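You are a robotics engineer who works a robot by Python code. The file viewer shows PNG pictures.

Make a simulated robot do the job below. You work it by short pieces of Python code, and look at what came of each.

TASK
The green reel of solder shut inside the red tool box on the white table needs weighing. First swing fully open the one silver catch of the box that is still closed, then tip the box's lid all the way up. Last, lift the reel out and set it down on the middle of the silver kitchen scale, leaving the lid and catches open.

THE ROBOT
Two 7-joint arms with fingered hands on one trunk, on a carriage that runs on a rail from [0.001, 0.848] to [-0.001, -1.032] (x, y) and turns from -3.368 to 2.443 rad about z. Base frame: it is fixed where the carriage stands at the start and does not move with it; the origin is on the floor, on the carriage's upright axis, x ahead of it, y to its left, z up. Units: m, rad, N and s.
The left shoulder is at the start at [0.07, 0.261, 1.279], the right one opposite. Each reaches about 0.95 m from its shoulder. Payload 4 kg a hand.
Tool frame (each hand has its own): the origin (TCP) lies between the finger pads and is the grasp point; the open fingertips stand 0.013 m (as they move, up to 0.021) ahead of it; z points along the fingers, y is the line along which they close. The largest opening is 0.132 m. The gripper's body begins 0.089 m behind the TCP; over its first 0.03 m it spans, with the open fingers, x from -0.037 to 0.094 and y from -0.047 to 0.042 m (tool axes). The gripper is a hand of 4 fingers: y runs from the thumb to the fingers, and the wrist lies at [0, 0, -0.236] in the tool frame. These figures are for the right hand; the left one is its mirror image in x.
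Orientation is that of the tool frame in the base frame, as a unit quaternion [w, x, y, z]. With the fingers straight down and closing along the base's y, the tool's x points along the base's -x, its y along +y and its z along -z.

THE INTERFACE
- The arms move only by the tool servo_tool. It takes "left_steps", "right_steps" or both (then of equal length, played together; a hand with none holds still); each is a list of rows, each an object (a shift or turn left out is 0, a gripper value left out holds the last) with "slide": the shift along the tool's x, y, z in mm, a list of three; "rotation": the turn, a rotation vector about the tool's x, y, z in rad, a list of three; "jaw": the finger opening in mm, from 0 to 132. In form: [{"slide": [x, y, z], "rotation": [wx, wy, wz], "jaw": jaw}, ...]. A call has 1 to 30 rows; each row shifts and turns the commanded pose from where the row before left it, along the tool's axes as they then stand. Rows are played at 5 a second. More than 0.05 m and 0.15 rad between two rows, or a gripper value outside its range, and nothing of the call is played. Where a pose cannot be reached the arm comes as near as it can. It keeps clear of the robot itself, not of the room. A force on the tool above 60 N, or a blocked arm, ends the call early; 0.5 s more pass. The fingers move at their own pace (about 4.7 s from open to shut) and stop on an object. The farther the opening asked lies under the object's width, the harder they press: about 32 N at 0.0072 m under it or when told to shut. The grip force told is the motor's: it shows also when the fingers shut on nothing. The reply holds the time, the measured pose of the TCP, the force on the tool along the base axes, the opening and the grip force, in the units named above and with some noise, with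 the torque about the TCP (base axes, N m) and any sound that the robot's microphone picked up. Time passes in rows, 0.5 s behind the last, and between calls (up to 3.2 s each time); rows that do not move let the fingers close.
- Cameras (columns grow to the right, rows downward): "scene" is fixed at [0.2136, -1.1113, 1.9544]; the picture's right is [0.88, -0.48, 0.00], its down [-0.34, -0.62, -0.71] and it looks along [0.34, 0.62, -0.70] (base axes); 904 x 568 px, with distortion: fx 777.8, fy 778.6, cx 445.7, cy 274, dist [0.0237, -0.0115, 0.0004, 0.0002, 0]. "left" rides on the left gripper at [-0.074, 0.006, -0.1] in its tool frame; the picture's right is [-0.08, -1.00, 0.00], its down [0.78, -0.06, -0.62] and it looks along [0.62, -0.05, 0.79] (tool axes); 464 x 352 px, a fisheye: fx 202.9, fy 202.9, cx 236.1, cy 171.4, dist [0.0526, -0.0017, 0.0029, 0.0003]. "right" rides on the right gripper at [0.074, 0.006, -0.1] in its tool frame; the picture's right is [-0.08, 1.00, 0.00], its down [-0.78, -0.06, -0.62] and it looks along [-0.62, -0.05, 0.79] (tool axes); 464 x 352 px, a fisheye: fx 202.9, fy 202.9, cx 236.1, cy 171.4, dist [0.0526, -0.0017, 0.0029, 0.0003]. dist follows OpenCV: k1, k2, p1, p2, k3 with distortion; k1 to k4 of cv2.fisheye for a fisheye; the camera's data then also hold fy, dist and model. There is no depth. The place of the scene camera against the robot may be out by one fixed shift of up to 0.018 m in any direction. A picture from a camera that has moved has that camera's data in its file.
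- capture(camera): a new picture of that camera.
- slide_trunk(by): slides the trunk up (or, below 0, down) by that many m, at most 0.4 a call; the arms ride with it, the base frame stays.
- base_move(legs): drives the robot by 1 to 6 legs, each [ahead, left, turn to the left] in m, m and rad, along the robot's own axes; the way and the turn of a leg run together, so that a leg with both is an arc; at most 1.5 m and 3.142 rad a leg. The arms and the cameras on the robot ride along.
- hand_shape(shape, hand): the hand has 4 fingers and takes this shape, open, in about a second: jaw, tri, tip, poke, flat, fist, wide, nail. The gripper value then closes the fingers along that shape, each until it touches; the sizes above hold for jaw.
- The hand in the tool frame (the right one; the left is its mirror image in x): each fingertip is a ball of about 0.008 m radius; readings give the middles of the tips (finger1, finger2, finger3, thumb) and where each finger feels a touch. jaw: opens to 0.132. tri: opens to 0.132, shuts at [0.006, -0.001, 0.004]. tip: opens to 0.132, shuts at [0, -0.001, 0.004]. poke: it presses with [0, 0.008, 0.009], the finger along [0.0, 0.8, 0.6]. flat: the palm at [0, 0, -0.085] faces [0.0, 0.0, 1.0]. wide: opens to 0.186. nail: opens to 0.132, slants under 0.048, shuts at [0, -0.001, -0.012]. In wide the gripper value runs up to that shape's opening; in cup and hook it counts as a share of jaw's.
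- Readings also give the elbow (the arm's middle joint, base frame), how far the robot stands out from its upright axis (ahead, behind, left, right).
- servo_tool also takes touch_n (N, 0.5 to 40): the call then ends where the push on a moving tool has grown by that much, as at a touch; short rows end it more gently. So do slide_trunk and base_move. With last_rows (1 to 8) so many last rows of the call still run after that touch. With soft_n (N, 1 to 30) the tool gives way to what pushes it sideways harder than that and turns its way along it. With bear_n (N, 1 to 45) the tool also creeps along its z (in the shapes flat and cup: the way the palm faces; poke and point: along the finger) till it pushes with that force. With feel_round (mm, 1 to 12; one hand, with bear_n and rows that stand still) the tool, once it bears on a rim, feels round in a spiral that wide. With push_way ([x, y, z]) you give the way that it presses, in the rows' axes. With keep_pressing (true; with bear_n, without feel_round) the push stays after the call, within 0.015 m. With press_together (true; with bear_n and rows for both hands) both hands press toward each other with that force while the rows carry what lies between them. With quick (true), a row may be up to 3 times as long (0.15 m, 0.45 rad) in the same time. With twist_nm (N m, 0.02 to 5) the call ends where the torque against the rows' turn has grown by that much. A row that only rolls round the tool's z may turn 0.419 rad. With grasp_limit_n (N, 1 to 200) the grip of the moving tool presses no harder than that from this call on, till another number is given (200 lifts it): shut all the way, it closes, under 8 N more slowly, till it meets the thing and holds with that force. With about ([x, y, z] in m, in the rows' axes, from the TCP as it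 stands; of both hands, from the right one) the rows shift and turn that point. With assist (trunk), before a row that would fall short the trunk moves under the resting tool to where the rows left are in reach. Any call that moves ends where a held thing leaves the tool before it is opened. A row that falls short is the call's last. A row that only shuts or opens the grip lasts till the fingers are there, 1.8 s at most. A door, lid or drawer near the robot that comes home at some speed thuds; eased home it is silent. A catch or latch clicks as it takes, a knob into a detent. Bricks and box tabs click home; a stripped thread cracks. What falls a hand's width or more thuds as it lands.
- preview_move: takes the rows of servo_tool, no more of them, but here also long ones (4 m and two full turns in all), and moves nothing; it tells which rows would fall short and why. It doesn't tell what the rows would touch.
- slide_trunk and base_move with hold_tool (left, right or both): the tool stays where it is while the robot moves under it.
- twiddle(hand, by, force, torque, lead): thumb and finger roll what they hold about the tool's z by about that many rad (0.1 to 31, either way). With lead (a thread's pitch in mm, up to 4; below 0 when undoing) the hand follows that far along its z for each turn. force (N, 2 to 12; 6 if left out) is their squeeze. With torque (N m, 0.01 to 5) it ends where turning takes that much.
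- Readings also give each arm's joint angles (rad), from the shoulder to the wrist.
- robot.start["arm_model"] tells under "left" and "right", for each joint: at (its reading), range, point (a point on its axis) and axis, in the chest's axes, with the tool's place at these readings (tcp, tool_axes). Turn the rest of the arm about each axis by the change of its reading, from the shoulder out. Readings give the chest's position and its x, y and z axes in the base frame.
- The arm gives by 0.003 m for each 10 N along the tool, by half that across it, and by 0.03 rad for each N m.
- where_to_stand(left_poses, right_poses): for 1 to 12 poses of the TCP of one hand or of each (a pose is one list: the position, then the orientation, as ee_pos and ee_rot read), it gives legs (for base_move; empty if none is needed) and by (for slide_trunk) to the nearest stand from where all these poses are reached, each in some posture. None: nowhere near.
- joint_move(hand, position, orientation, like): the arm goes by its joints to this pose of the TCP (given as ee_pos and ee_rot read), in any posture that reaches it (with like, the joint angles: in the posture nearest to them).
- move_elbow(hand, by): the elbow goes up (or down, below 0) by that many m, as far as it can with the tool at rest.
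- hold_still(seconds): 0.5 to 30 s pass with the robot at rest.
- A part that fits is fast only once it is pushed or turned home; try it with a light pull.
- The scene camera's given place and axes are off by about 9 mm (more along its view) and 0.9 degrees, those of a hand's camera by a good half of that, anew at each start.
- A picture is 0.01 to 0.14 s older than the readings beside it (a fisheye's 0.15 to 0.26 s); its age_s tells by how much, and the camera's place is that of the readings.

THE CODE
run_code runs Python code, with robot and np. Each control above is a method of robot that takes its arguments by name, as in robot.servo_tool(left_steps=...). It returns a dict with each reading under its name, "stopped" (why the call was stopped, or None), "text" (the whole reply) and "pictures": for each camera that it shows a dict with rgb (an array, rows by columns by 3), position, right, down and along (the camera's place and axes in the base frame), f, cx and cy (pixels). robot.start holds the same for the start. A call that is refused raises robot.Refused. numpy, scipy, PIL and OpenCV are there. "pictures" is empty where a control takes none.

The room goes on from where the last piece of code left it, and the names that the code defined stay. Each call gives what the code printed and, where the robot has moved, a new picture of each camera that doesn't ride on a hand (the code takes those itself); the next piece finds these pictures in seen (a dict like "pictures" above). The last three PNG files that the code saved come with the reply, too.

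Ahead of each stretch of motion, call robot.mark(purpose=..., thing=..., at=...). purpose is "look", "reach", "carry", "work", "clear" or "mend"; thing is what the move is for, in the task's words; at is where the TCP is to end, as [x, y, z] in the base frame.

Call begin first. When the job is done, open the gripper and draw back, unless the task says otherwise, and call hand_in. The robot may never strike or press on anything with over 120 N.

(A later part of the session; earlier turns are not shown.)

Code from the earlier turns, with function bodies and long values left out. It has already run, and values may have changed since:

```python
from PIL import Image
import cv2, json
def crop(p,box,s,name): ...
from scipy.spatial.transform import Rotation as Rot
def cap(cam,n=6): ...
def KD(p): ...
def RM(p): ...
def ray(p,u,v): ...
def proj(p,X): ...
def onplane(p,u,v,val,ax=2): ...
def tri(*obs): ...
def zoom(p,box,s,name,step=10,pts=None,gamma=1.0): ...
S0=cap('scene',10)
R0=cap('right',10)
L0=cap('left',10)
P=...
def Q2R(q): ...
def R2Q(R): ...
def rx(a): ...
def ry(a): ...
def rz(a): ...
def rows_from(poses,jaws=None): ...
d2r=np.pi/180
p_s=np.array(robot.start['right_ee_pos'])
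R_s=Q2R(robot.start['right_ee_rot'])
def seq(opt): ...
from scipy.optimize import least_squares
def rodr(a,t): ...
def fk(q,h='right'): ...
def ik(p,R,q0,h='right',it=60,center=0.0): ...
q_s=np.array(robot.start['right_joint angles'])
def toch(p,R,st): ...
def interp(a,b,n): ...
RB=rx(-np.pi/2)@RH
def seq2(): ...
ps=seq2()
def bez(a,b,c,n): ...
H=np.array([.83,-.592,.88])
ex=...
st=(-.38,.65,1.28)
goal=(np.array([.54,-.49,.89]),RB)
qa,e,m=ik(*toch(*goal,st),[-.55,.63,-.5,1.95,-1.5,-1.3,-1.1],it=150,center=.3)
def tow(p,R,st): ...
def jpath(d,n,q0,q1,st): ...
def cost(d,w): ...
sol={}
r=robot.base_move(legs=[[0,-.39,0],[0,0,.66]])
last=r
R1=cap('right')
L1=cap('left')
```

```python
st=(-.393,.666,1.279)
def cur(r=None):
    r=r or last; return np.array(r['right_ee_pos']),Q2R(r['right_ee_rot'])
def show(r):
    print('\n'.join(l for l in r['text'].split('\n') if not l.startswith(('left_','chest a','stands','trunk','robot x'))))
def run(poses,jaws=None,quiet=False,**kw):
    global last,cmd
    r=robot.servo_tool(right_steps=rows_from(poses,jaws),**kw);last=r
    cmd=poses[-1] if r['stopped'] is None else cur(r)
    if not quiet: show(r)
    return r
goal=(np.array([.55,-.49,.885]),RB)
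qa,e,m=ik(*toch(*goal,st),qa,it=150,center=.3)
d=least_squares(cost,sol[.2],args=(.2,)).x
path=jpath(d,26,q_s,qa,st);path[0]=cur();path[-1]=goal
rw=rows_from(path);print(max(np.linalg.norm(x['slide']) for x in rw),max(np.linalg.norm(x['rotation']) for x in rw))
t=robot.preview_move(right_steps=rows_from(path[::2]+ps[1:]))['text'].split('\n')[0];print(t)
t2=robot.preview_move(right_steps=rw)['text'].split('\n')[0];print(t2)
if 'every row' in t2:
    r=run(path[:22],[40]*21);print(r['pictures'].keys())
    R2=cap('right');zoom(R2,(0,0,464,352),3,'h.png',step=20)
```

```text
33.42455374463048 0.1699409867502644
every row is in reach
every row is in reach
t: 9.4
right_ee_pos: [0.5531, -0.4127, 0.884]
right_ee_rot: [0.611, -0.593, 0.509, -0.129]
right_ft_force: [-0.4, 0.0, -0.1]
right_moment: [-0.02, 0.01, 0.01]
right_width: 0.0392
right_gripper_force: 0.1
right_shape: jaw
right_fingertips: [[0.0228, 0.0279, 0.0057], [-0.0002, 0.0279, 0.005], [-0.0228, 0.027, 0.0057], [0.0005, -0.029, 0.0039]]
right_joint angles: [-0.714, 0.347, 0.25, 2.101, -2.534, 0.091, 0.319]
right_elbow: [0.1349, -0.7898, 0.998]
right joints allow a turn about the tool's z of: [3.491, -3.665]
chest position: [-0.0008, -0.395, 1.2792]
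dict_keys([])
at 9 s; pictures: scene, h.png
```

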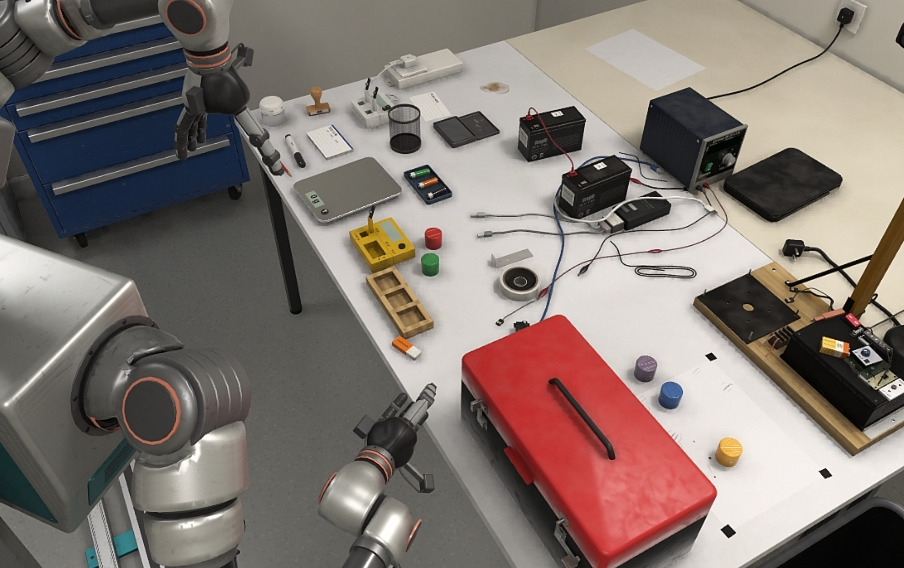

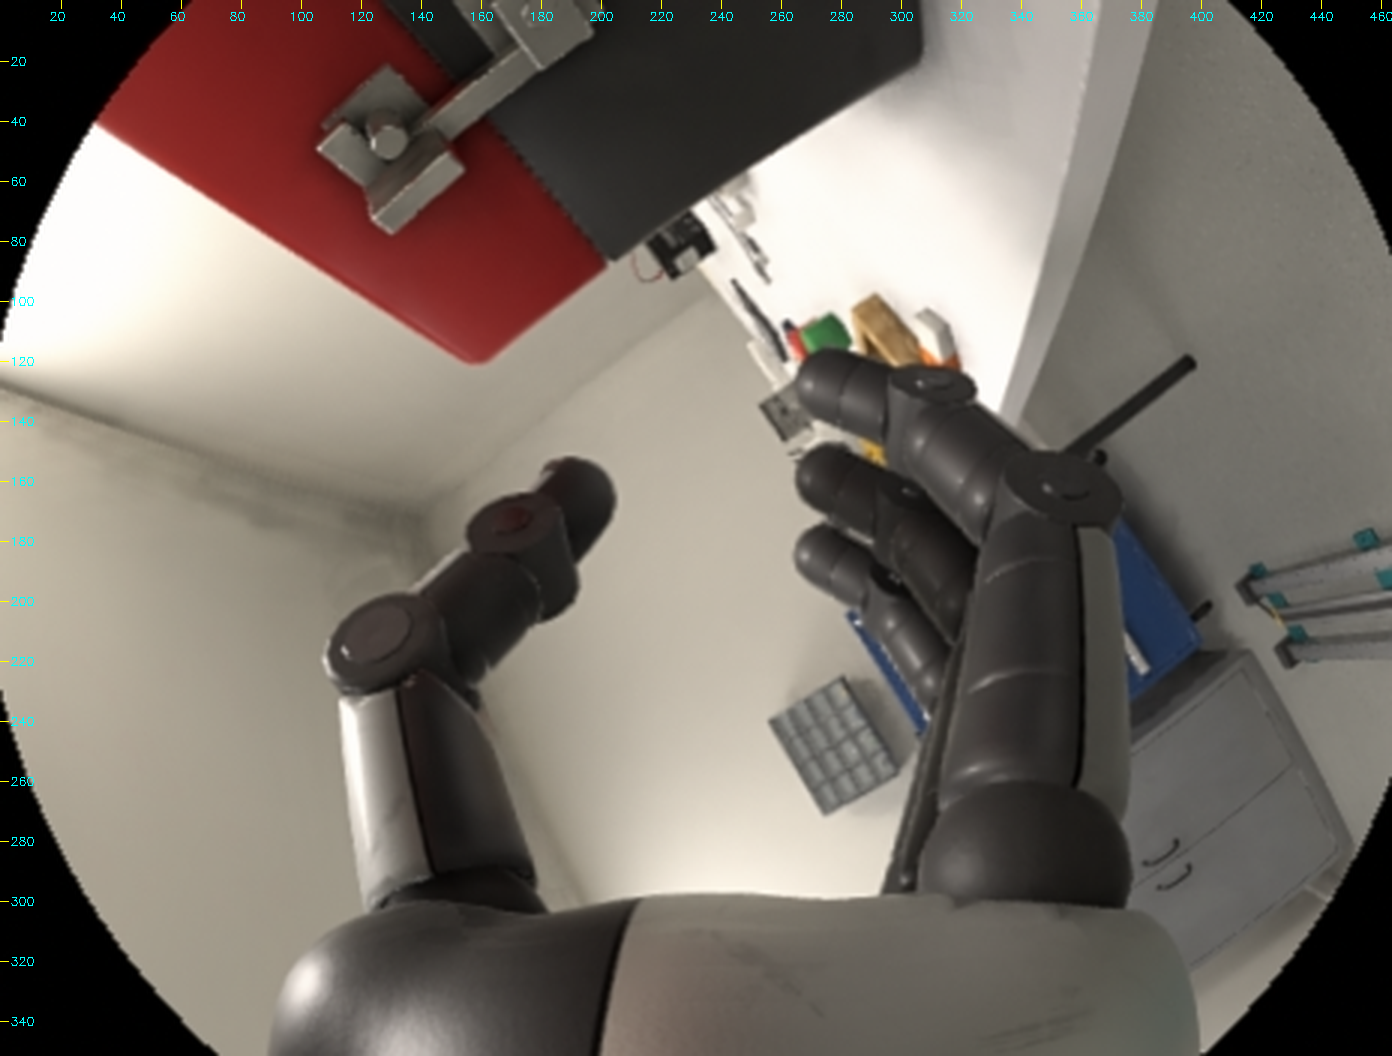

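```python
S2=cap('scene');rd2=last
t2=robot.preview_move(right_steps=rows_from(path[21:]+ps[1:]))['text'].split('\n')[0];print(t2)
if 'every row' in t2:
    r=run(path[21:]);rd3=last
    R3=cap('right');S3=cap('scene');L3=cap('left');zoom(R3,(0,0,464,352),3,'h.png',step=20)
def rect(p,target,fov=40,n=900,up=(0,0,1),gamma=.75):
    z=np.array(target,float)-p['position'];z/=np.linalg.norm(z);x=np.cross(z,up);x/=np.linalg.norm(x);y=np.cross(z,x)
    f=n/2/np.tan(fov*d2r/2);u,v=np.meshgrid(np.arange(n)-n/2,np.arange(n)-n/2)
    D=(u.ravel()/f)[:,None]*x+(v.ravel()/f)[:,None]*y+z
    m=proj(p,p['position']+D).astype(np.float32).reshape(n,n,2)
    im=cv2.remap(p['rgb'],m[...,0],m[...,1],cv2.INTER_CUBIC)
    im=(255*(im/255.)**gamma).astype(np.uint8)
    return dict(rgb=im,position=p['position'],right=x,down=y,along=z,f=f,fy=f,cx=n/2,cy=n/2,dist=np.zeros(5),model='radial')
V2=rect(R2,[.625,-.475,.885],50);V3=rect(R3,[.625,-.475,.885],32)
Image.fromarray(np.hstack([V2['rgb'],V3['rgb']])).save('v.png')
```

```text
every row is in reach
Traceback (most recent call last):
  File "code13", line 5, in <module>
    r=run(path[21:]);rd3=last
  File "code12", line 9, in run
    r=robot.servo_tool(right_steps=rows_from(poses,jaws),**kw);last=r
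Refused: row 1 steps farther than a row can; nothing moved
at 9 s; pictures: scene
```

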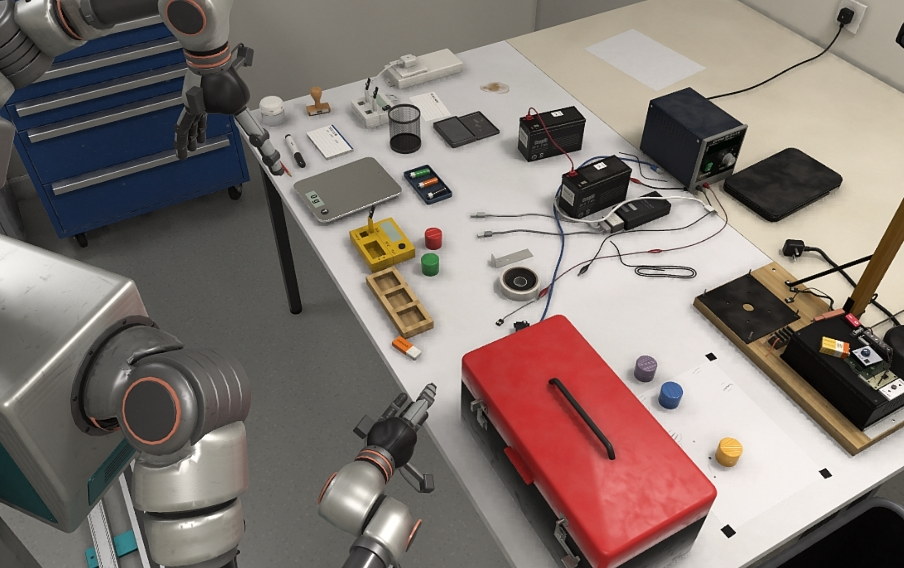

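```python
path2=jpath(d,52,q_s,qa,st)
seg=[path[21]]+interp(path[21],goal,7)
t2=robot.preview_move(right_steps=rows_from(seg+ps[1:]))['text'].split('\n')[0];print(t2)
def rect(p,target,fov=40,n=900,up=(0,0,1),gamma=.75):
    z=np.array(target,float)-p['position'];z/=np.linalg.norm(z);x=np.cross(z,up);x/=np.linalg.norm(x);y=np.cross(z,x)
    f=n/2/np.tan(fov*d2r/2);u,v=np.meshgrid(np.arange(n)-n/2,np.arange(n)-n/2)
    D=(u.ravel()/f)[:,None]*x+(v.ravel()/f)[:,None]*y+z
    m=proj(p,p['position']+D).astype(np.float32).reshape(n,n,2)
    im=cv2.remap(p['rgb'],m[...,0],m[...,1],cv2.INTER_CUBIC)
    im=(255*(im/255.)**gamma).astype(np.uint8)
    return dict(rgb=im,position=p['position'],right=x,down=y,along=z,f=f,fy=f,cx=n/2,cy=n/2,dist=np.zeros(5),model='radial')
if 'every row' in t2:
    r=run(seg);rd3=last
    R3=cap('right');S3=cap('scene');L3=cap('left');zoom(R3,(0,0,464,352),3,'h.png',step=20)
    V2=rect(R2,[.625,-.475,.885],50);V3=rect(R3,[.625,-.475,.885],32)
    Image.fromarray(np.hstack([V2['rgb'],V3['rgb']])).save('v.png')
```

```text
every row is in reach
t: 12.6
right_ee_pos: [0.5505, -0.4902, 0.8843]
right_ee_rot: [0.498, -0.501, 0.502, -0.499]
right_ft_force: [0.6, 0.4, -1.0]
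right_moment: [-0.02, 0.01, 0.01]
right_width: 0.0393
right_gripper_force: 0.1
right_shape: jaw
right_fingertips: [[0.0228, 0.0279, 0.0057], [-0.0002, 0.0279, 0.005], [-0.0228, 0.027, 0.0057], [0.0005, -0.029, 0.0039]]
right_joint angles: [-0.66, 0.094, 0.012, 1.895, -1.862, -0.75, -1.07]
right_elbow: [0.075, -0.7109, 0.9684]
right joints allow a turn about the tool's z of: [4.014, -1.745]
chest position: [-0.0006, -0.3951, 1.2797]
at 13 s; pictures: scene, h.png, v.png
```

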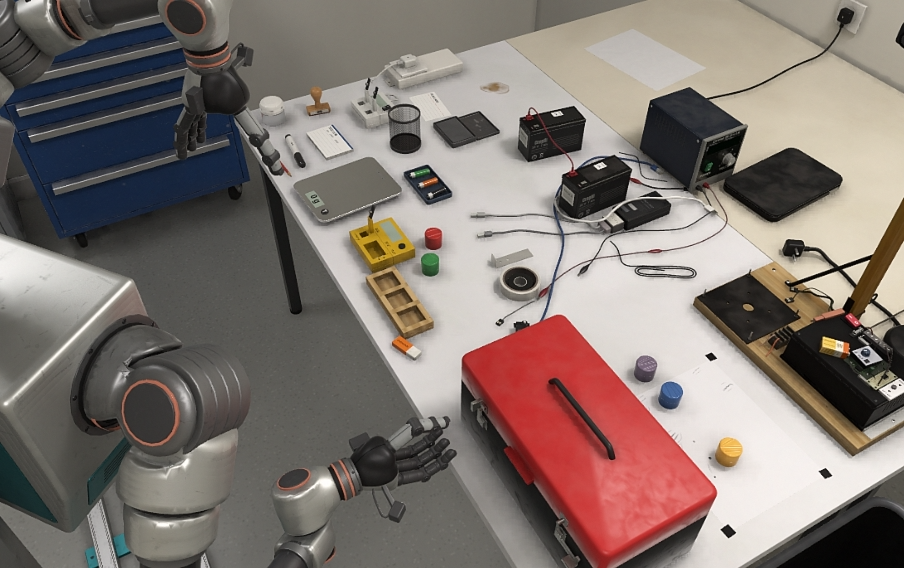

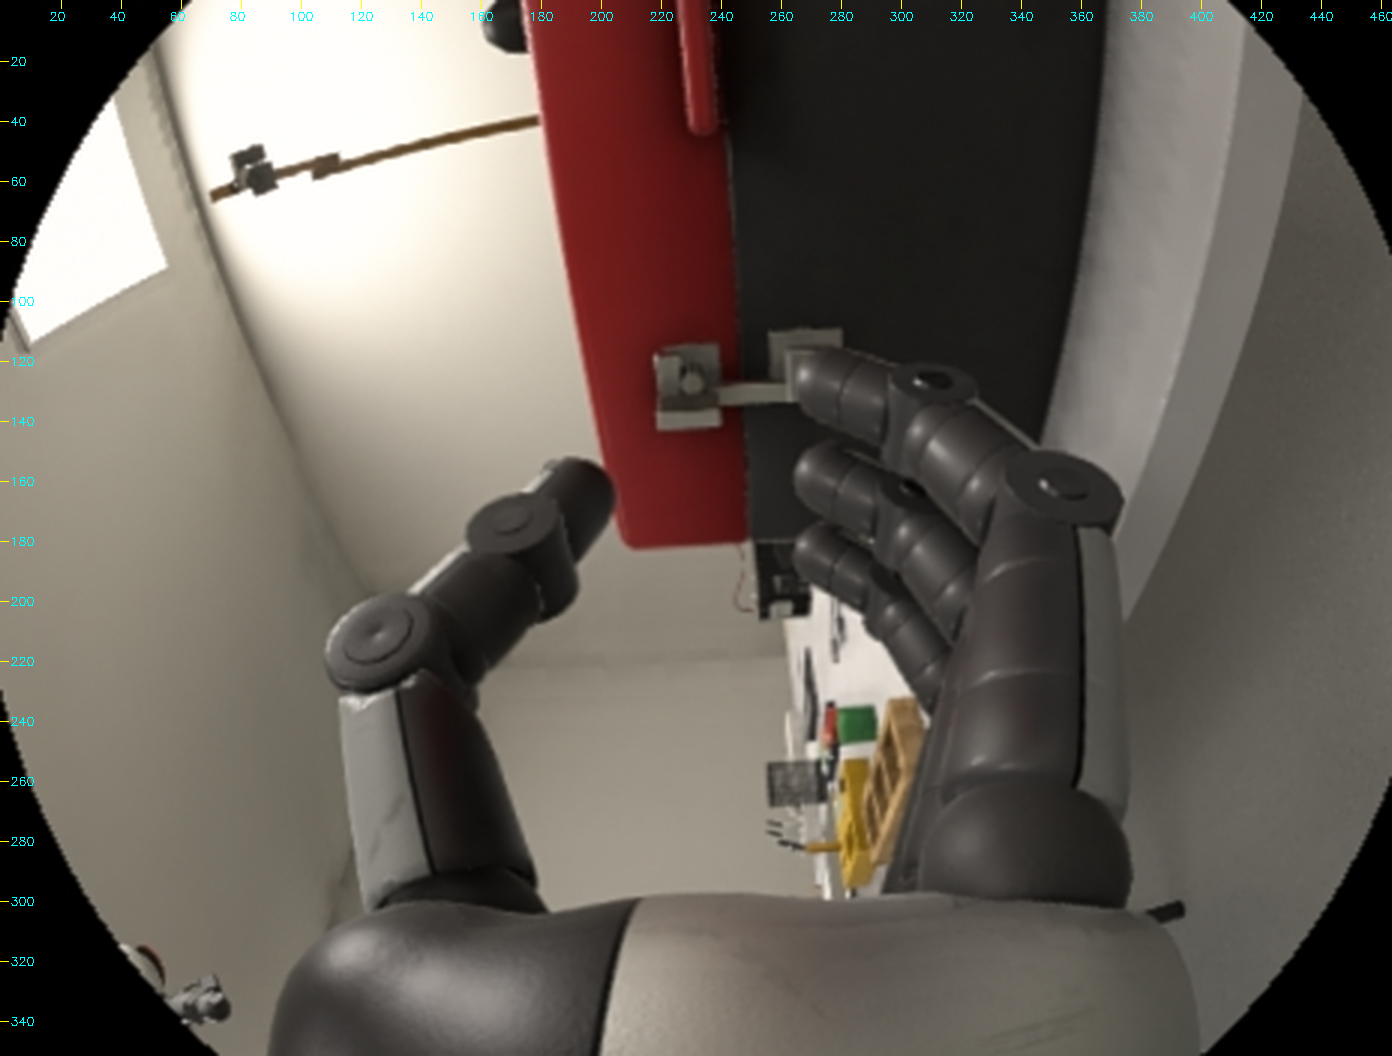

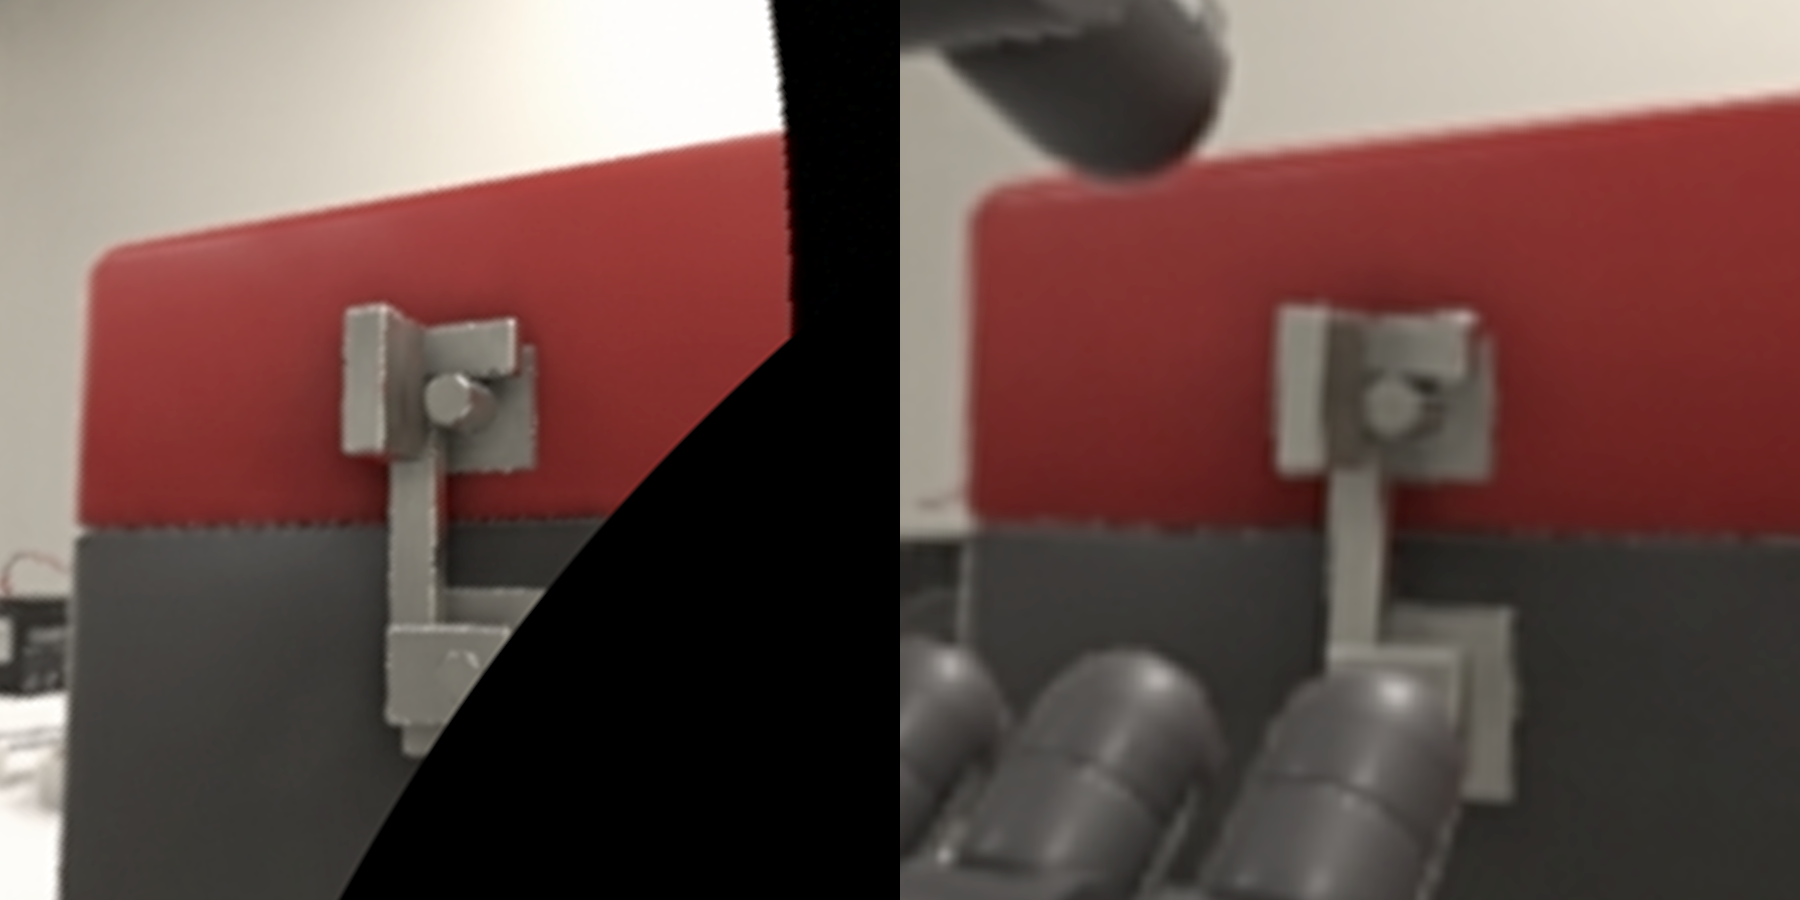

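```python
def tips(r,h='right'): return np.array(r[h+'_ee_pos'])+np.array(r[h+'_fingertips'])@Q2R(r[h+'_ee_rot']).T
a=zoom(S3,(420,390,500,470),11,None,pts=proj(S3,tips(rd3)),gamma=.7)
b=zoom(S2,(380,365,460,445),11,None,pts=proj(S2,tips(rd2)),gamma=.7)
c=zoom(S0,(150,210,230,290),11,None,pts=proj(S0,tips(robot.start)),gamma=.7)
e=zoom(S3,(160,100,320,190),5,None,pts=proj(S3,tips(rd3,'left')),gamma=.7);e2=np.zeros_like(c);e2[:e.shape[0],:e.shape[1]]=e
Image.fromarray(np.vstack([np.hstack([a,b]),np.hstack([c,e2])])).save('a.png')
zoom(L3,(290,0,464,180),8,'b.png',pts=proj(L3,tips(rd3)),gamma=.8)
zoom(R1,(70,45,290,215),7,'c.png',gamma=.8)
print(proj(R3,tips(rd3)))
```

```text
[[281.7677 124.9311]
 [280.3898 158.5359]
 [277.2155 184.5123]
 [191.1268 164.4435]]
at 13 s; pictures: a.png, b.png, c.png
```

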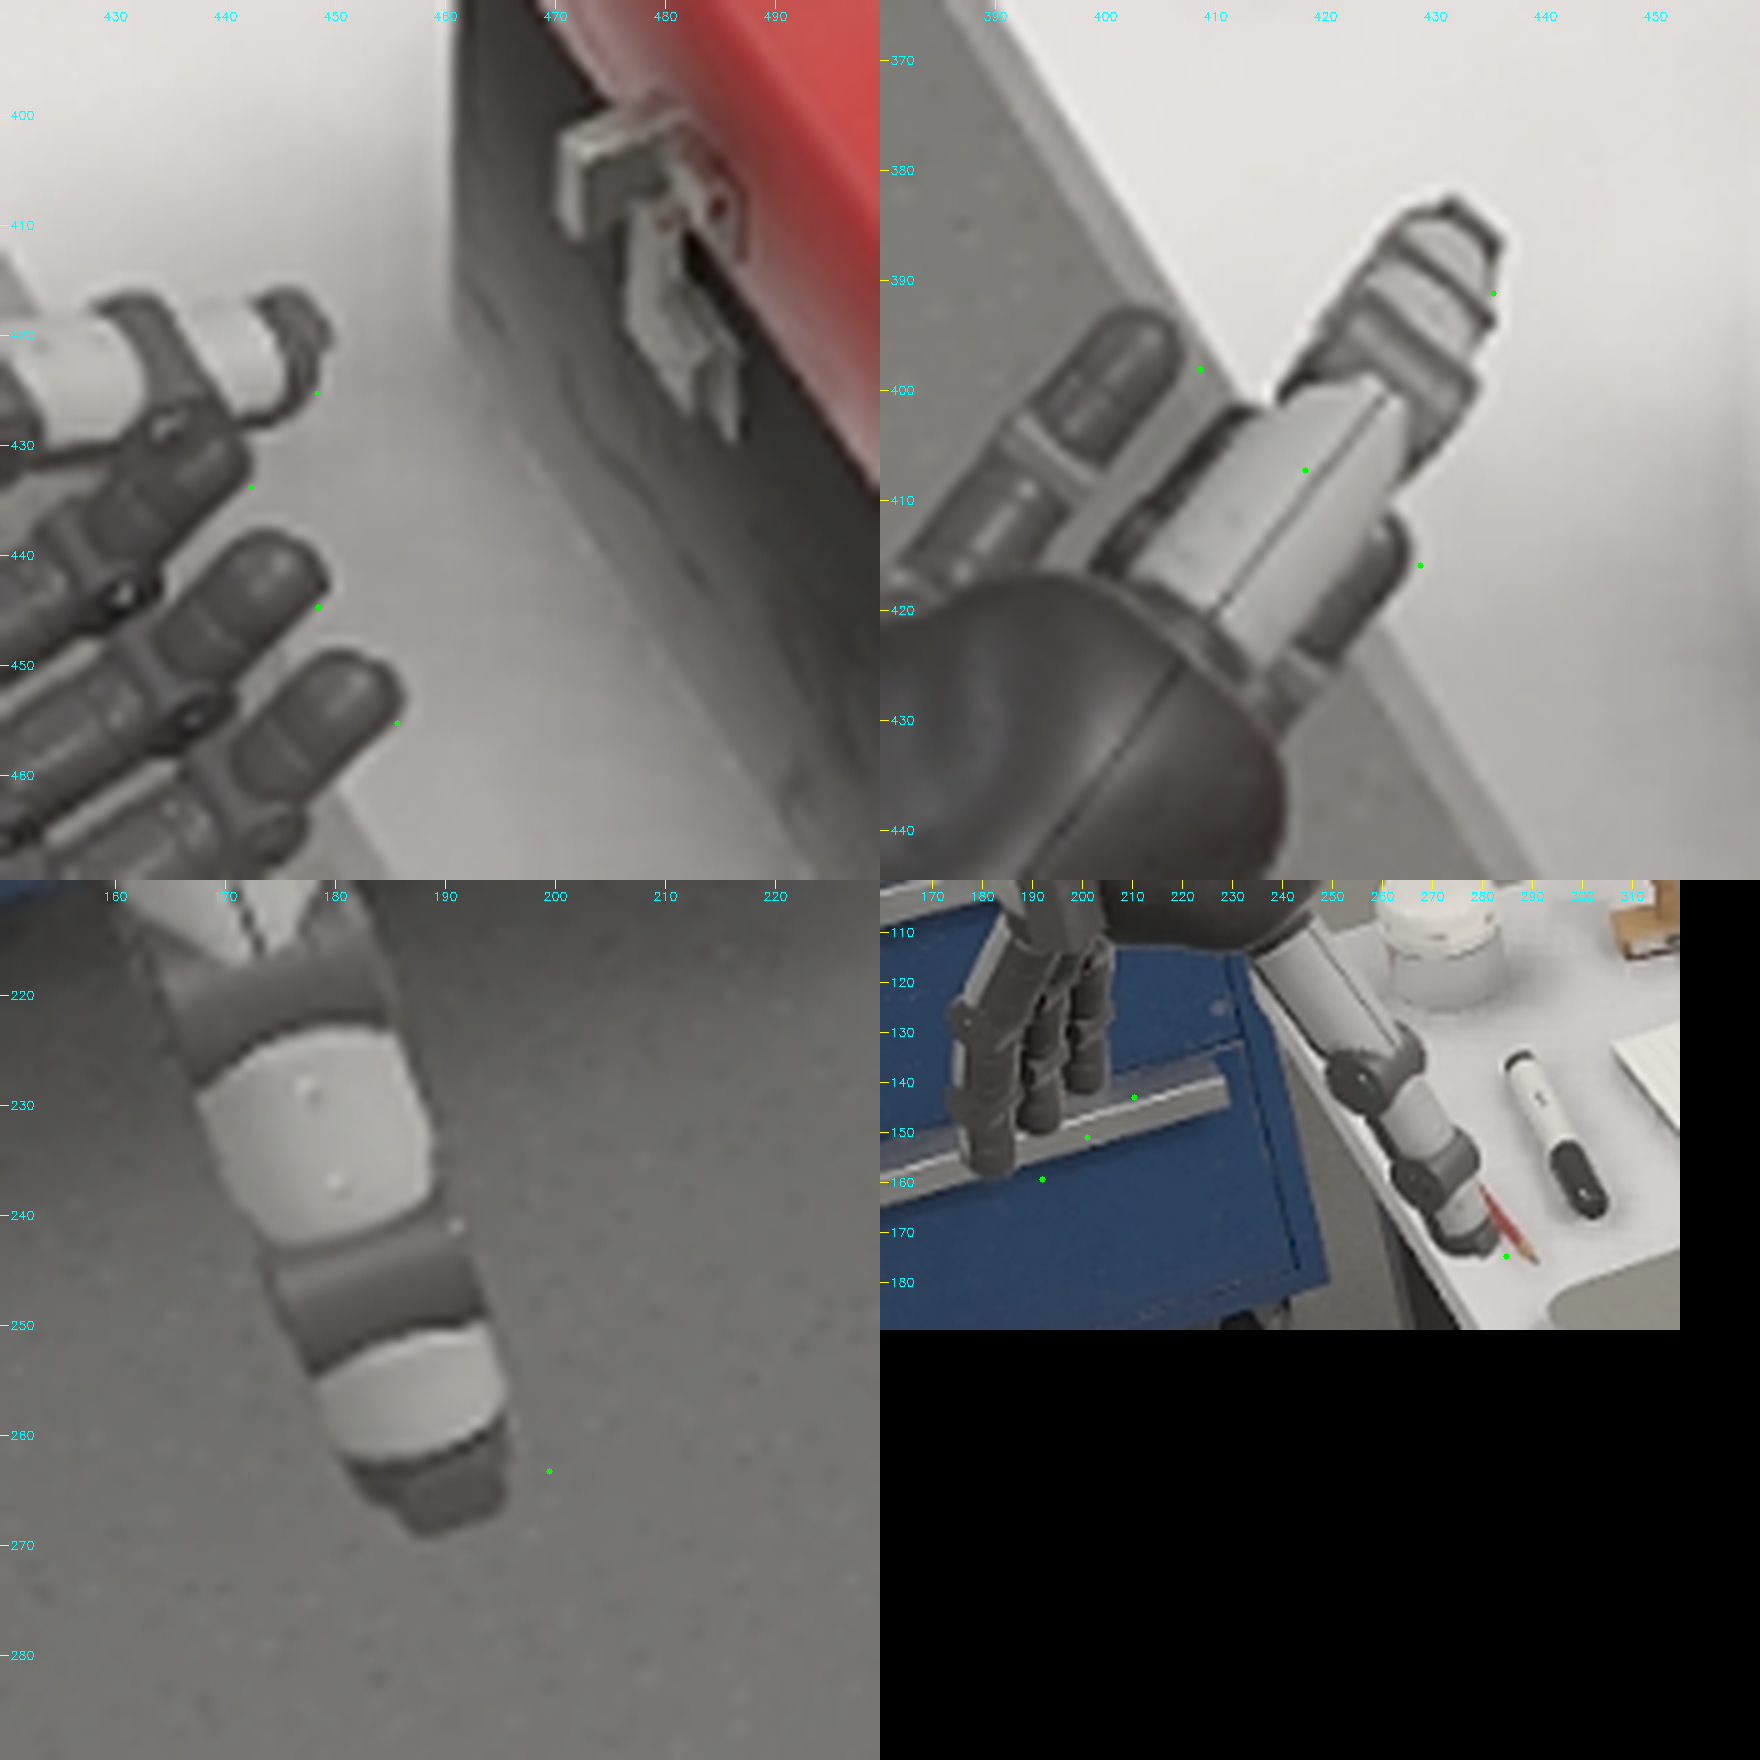

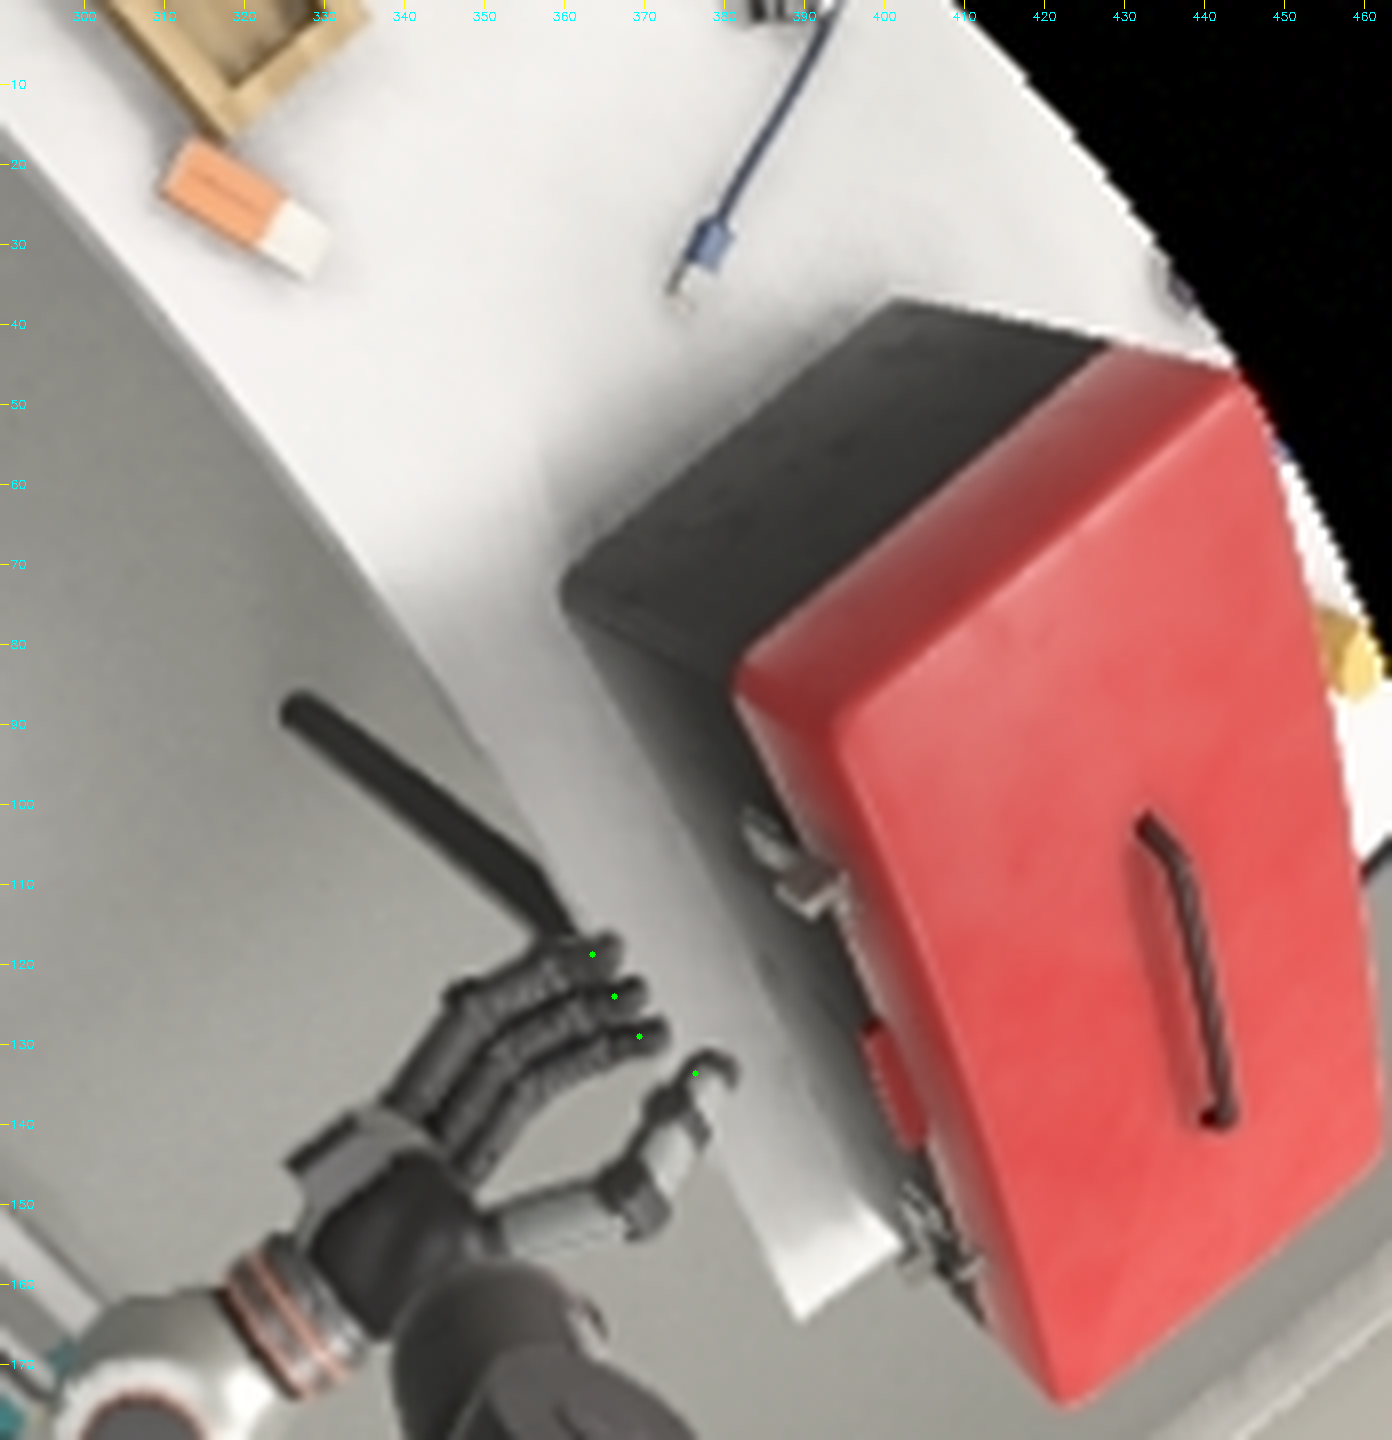

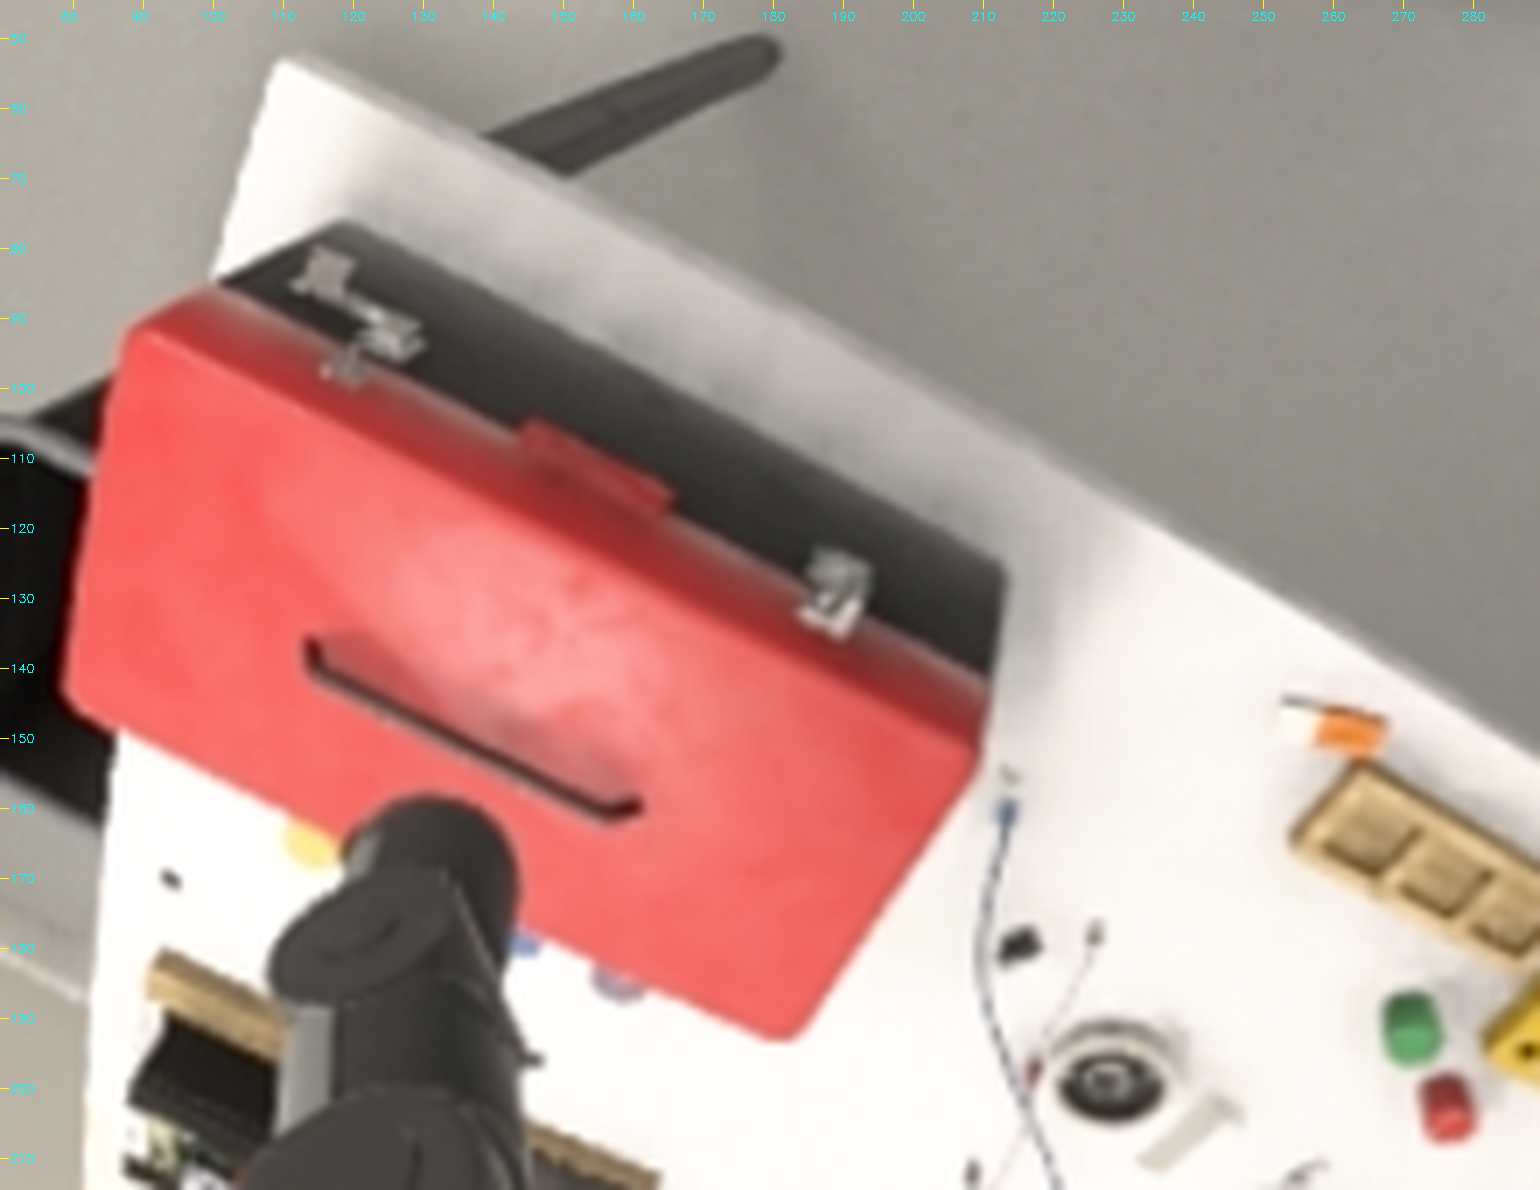

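```python
def back(V,p,u,v):
    o,dd=ray(V,u,v); return tuple(proj(p,o+dd)[0])
C=dict(S0=S0,R0=R0,L0=L0,R1=R1,R2=R2,R3=R3,L3=L3)
P2={k:dict(v) for k,v in P.items() if k not in('catchtab','boxbotL','seamL')}
P2['tabcornerR'].update(R1=(109,53),L3=(389.5,164.7))
P2['eraser'].update(R1=(262.2,149.7),L3=(317.7,23.3))
P2['green'].update(R1=(271.3,193));P2['red'].update(R1=(276.5,204.5));P2['speaker'].update(R1=(228.2,199.6));P2['conn'].update(R1=(226,178))
P2['handleL'].update(R1=(159.5,159.5),L3=(432.8,102.5));P2['handleR'].update(R1=(114,137),L3=(440.7,139));P2['mark2'].update(R1=(94,170))
P2['lipL'].update(R1=(165.8,115),L3=(397.5,129));P2['lipR'].update(R1=(144.8,104.8),L3=(403,143.3))
def ft(v2,v3,s):
    o={}
    if v2:o['R2']=back(V2,R2,*v2)
    if v3:o['R3']=back(V3,R3,*v3)
    if s:o['S0']=s
    return o
P2['tabTR']=ft((387,304),(429,303),(472.3,403.5));P2['tabTR']['L3']=(391,114.3)
P2['tabBR']=ft((385,453),(428,472),(472,411.5))
P2['tabTL']=ft((345,308),(378,306),(470.3,401.3))
P2['pin']=ft((449,399),(489,408),(480,409.3))
P2['beak']=ft((515,319),(563,313),(484.3,406.3))
P2['lplate']=ft((537,469),(594,481),(487.3,413.5))
P2['bplateT']=ft(None,(613,607),(486.7,421));P2['bplateB']=ft(None,(612,800),(486.3,430))
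anch=[('S0',X,uv) for X,uv in zip(tips(rd3),[(451.2,453.6),(444.3,442.8),(437.3,432.3),(444,422.3)])]
anch+=[('S0',tips(rd2)[2],(402.3,397.3)),('S0',tips(rd2)[0],(423,415)),('S0',tips(robot.start)[3],(188,260.5))]
anch+=[('S0',X,uv) for X,uv in zip(tips(rd3,'left'),[(200.5,137.7),(191,145.5),(181,153.5),(276.5,169)])]
anch+=[('L3',X,uv) for X,uv in zip(tips(rd3),[(370.8,128.7),(367.8,123.7),(364.8,118.5),(378,133.3)])]
anch+=[('R3',X,uv) for X,uv in zip(tips(rd3),[(279,128.5),(277.5,160),(276,185),(191,165.5)])]
def adj(p,x):
    q=dict(p);R=RM(p);U,_,Vt=np.linalg.svd(R);R=U@Vt;q['position']=p['position']+R@x[:3];R=R@Rot.from_rotvec(x[3:]).as_matrix()
    q['right'],q['down'],q['along']=R.T;return q
def bundle():
    names=list(P2);X0=np.array([tri(*[(C[c],*uv) for c,uv in P2[k].items()])[0] for k in names])
    def rs(x):
        o=dict(S=x[:6],R=x[6:12],L=x[12:18]);cs={k:adj(v,o[k[0]]) for k,v in C.items()};X=x[18:].reshape(-1,3);out=[]
        for k,Xi in zip(names,X):
            for c,uv in P2[k].items(): out+=list((proj(cs[c],Xi)[0]-uv)/.6)
        for c,Xi,uv in anch: out+=list((proj(cs[c],Xi)[0]-uv)/1.0)
        return np.r_[out,x[:3]/.012,x[3:6]/.016,x[6:9]/.004,x[9:12]/.008,x[12:15]/.004,x[15:18]/.008]
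    s=least_squares(rs,np.r_[np.zeros(18),X0.ravel()],loss='soft_l1',x_scale=.01)
    print('rms',np.sqrt(np.mean(s.fun**2)),s.x[:18].reshape(3,6))
    return dict(S=s.x[:6],R=s.x[6:12],L=s.x[12:18]),dict(zip(names,s.x[18:].reshape(-1,3)))
OFF,XS=bundle()
Cc={k:adj(v,OFF[k[0]]) for k,v in C.items()}
for k,X in XS.items(): print(k,X,{c:(proj(Cc[c],X)[0]-uv).round(1).tolist() for c,uv in P2[k].items()})
for c,Xi,uv in anch: print(c,(proj(Cc[c],Xi)[0]-uv).round(1),end='; ')
```

```text
rms 0.950982163003067 [[ 0.0031 -0.0003  0.0141 -0.0061  0.0054  0.0045]
 [-0.0015 -0.0003 -0.0106  0.      0.0049  0.0087]
 [-0.0014  0.002   0.0011 -0.0046 -0.002  -0.0074]]
tabcornerL [0.5851 0.7489 0.7457] {'S0': [0.3, 0.2], 'R0': [-0.8, -0.1], 'L0': [-4.5, 0.9]}
tabcornerR [ 0.5808 -0.85    0.748 ] {'R0': [1.3, 0.1], 'L0': [0.3, -0.2], 'R1': [0.0, -0.9], 'L3': [0.2, 0.2]}
penciltip [0.6259 0.4266 0.7443] {'S0': [-0.1, -0.2], 'R0': [0.1, -0.4], 'L0': [0.2, -0.3]}
pencilend [0.6149 0.6076 0.7433] {'S0': [0.1, -0.3], 'R0': [0.0, -0.4], 'L0': [0.3, -0.1]}
markercap [0.6675 0.4715 0.7519] {'S0': [0.1, -0.2], 'R0': [0.1, -0.3], 'L0': [0.2, -0.0]}
eraser [ 0.6224 -0.1992  0.7598] {'S0': [0.2, -0.2], 'R0': [0.5, 0.6], 'L0': [-0.0, 0.0], 'R1': [-0.6, -0.5], 'L3': [-0.8, 0.5]}
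scalebtn [0.6395 0.2395 0.766 ] {'S0': [-0.1, 0.0], 'L0': [0.0, -0.1]}
display [0.6376 0.295  0.7633] {'S0': [-0.1, 0.0], 'L0': [0.0, -0.1]}
green [ 0.7709 -0.0351  0.7823] {'S0': [-0.2, 0.4], 'R0': [0.6, 0.3], 'R1': [-0.5, 0.4]}
red [0.8167 0.0344 0.7813] {'S0': [-0.2, 0.3], 'R0': [0.6, 0.2], 'R1': [-0.7, 0.3]}
speaker [ 0.9141 -0.1713  0.7698] {'S0': [-0.1, -0.1], 'R0': [0.5, 0.3], 'R1': [-0.7, -0.7]}
conn [ 0.8234 -0.2381  0.7518] {'S0': [-0.1, 0.0], 'R0': [0.6, 0.4], 'R1': [-0.5, -0.5]}
handleL [ 0.7389 -0.5168  0.9314] {'S0': [0.3, -0.2], 'R0': [0.6, 0.2], 'R1': [0.0, -0.6], 'L3': [-0.3, 0.3]}
handleR [ 0.7402 -0.6747  0.9283] {'S0': [0.1, -0.2], 'R0': [0.9, 0.2], 'R1': [-0.4, -1.4], 'L3': [-0.2, 0.0]}
lipL [ 0.6249 -0.5595  0.8808] {'S0': [-0.3, 0.2], 'R0': [1.4, 0.2], 'L0': [0.5, -0.1], 'R1': [-0.5, 0.0], 'L3': [-0.2, -0.1]}
lipR [ 0.6256 -0.6298  0.8802] {'S0': [-0.2, -0.0], 'R0': [0.7, 0.2], 'L0': [-0.0, -0.1], 'R1': [-0.7, -0.7], 'L3': [0.2, -0.1]}
mark1 [ 1.1374 -0.5132  0.7527] {'S0': [-0.0, 0.1], 'R0': [0.2, 0.4]}
mark2 [ 1.1364 -0.7989  0.7465] {'S0': [-0.0, -0.1], 'R0': [1.2, 0.0], 'R1': [-0.8, -0.7]}
tabTR [ 0.6172 -0.4776  0.9035] {'R2': [-0.0, -0.1], 'R3': [-0.0, 1.1], 'S0': [0.6, 0.4], 'L3': [0.3, 0.2]}
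tabBR [ 0.6164 -0.4779  0.8825] {'R2': [0.0, -0.3], 'R3': [-0.4, 0.9], 'S0': [0.3, 0.3]}
tabTL [ 0.6162 -0.4715  0.9034] {'R2': [-0.1, -0.1], 'R3': [-0.1, 0.4], 'S0': [0.2, 0.2]}
pin [ 0.6255 -0.4833  0.8909] {'R2': [0.2, -0.3], 'R3': [-0.6, -0.2], 'S0': [-1.1, -0.3]}
beak [ 0.631  -0.4913  0.9032] {'R2': [0.3, 0.0], 'R3': [-0.5, -0.0], 'S0': [0.3, 0.4]}
lplate [ 0.6366 -0.4927  0.8816] {'R2': [0.1, -0.2], 'R3': [-0.7, 0.4], 'S0': [0.2, 0.3]}
bplateT [ 0.635  -0.4958  0.8645] {'R3': [-0.1, 0.4], 'S0': [0.5, 0.5]}
bplateB [ 0.6347 -0.4958  0.8394] {'R3': [-0.1, 0.2], 'S0': [0.2, 0.2]}
S0 [-0.8 -1.2]; S0 [-1.2 -1.1]; S0 [-0.4 -1.5]; S0 [-1.1 -0.1]; S0 [ 0.4 -2.4]; S0 [ 0.  -2.3]; S0 [ 0.2 -0.9]; S0 [-0.4 -0.2]; S0 [-0.5  0.3]; S0 [0.5 0.8]; S0 [-0.7  0.6]; L3 [-0.  -0.2]; L3 [-0.1 -0.2]; L3 [ 0.2 -0.3]; L3 [-0.3 -0.1]; R3 [0.1 0.4]; R3 [ 0.6 -0.4]; R3 [-0.5 -1.4]; R3 [4.6 0.2];
at 13 s; pictures: none, as the robot has not moved
```

```python
print('rivet',onplane(Cc['R2'],*back(V2,R2,461,673),.630,0),'hub',onplane(Cc['R2'],*back(V2,R2,388,628),.631,0),onplane(Cc['R2'],*back(V2,R2,387,722),.631,0))
def line(a,b,step=.02,rstep=.1,ease=True):
    n=int(np.ceil(max(np.linalg.norm(b[0]-a[0])/step,np.linalg.norm(Rot.from_matrix(a[1].T@b[1]).as_rotvec())/rstep,1)))
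    return interp(a,b,n)
tgt=(np.array([.6105,-.4915,.8695]),RB)
seg=[cmd]+[(cmd[0]+(tgt[0]-cmd[0])*s,RB) for s in (.25,.5,.72,.87,.96,1)]
r=run(seg);rd4=last
def capc(cam,n=6): return adj(cap(cam,n),OFF[cam[0].upper()])
R4=capc('right');S4=capc('scene');L4=capc('left')
def triview(ps_,t,fovs,name='v.png',n=600,pts=None):
    Vs=[rect(p,t,f,n) for p,f in zip(ps_,fovs)]
    ims=[]
    for V in Vs:
        im=V['rgb'].copy()
        if pts is not None:
            for u,v in proj(V,pts): cv2.circle(im,(int(u),int(v)),3,(0,255,0),-1)
        ims.append(im)
    Image.fromarray(np.hstack(ims)).save(name);return Vs
pp=np.vstack([tips(last),XS['tabTR'],XS['tabBR'],XS['beak']])
Vs=triview([R4,S4,L4],[.62,-.48,.88],[50,5,12],pts=pp)
zoom(R4,(0,0,464,352),3,'h.png',step=20);
```

```text
rivet [ 0.63   -0.4831  0.8524] hub [ 0.631  -0.4709  0.8584] [ 0.631  -0.4708  0.8447]
t: 14.2
right_ee_pos: [0.6088, -0.4926, 0.869]
right_ee_rot: [0.5, -0.5, 0.501, -0.499]
right_ft_force: [0.8, 0.0, 0.6]
right_moment: [-0.02, 0.02, 0.03]
right_width: 0.0393
right_gripper_force: 0.0
right_shape: jaw
right_fingertips: [[0.0228, 0.0279, 0.0057], [-0.0002, 0.0279, 0.005], [-0.0228, 0.027, 0.0057], [0.0005, -0.029, 0.0039]]
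right_joint angles: [-0.531, 0.143, 0.065, 1.775, -1.808, -0.696, -1.061]
right_elbow: [0.1256, -0.6996, 0.9454]
right joints allow a turn about the tool's z of: [4.014, -2.269]
chest position: [-0.0008, -0.395, 1.2797]
at 14 s; pictures: scene, v.png, h.png
```

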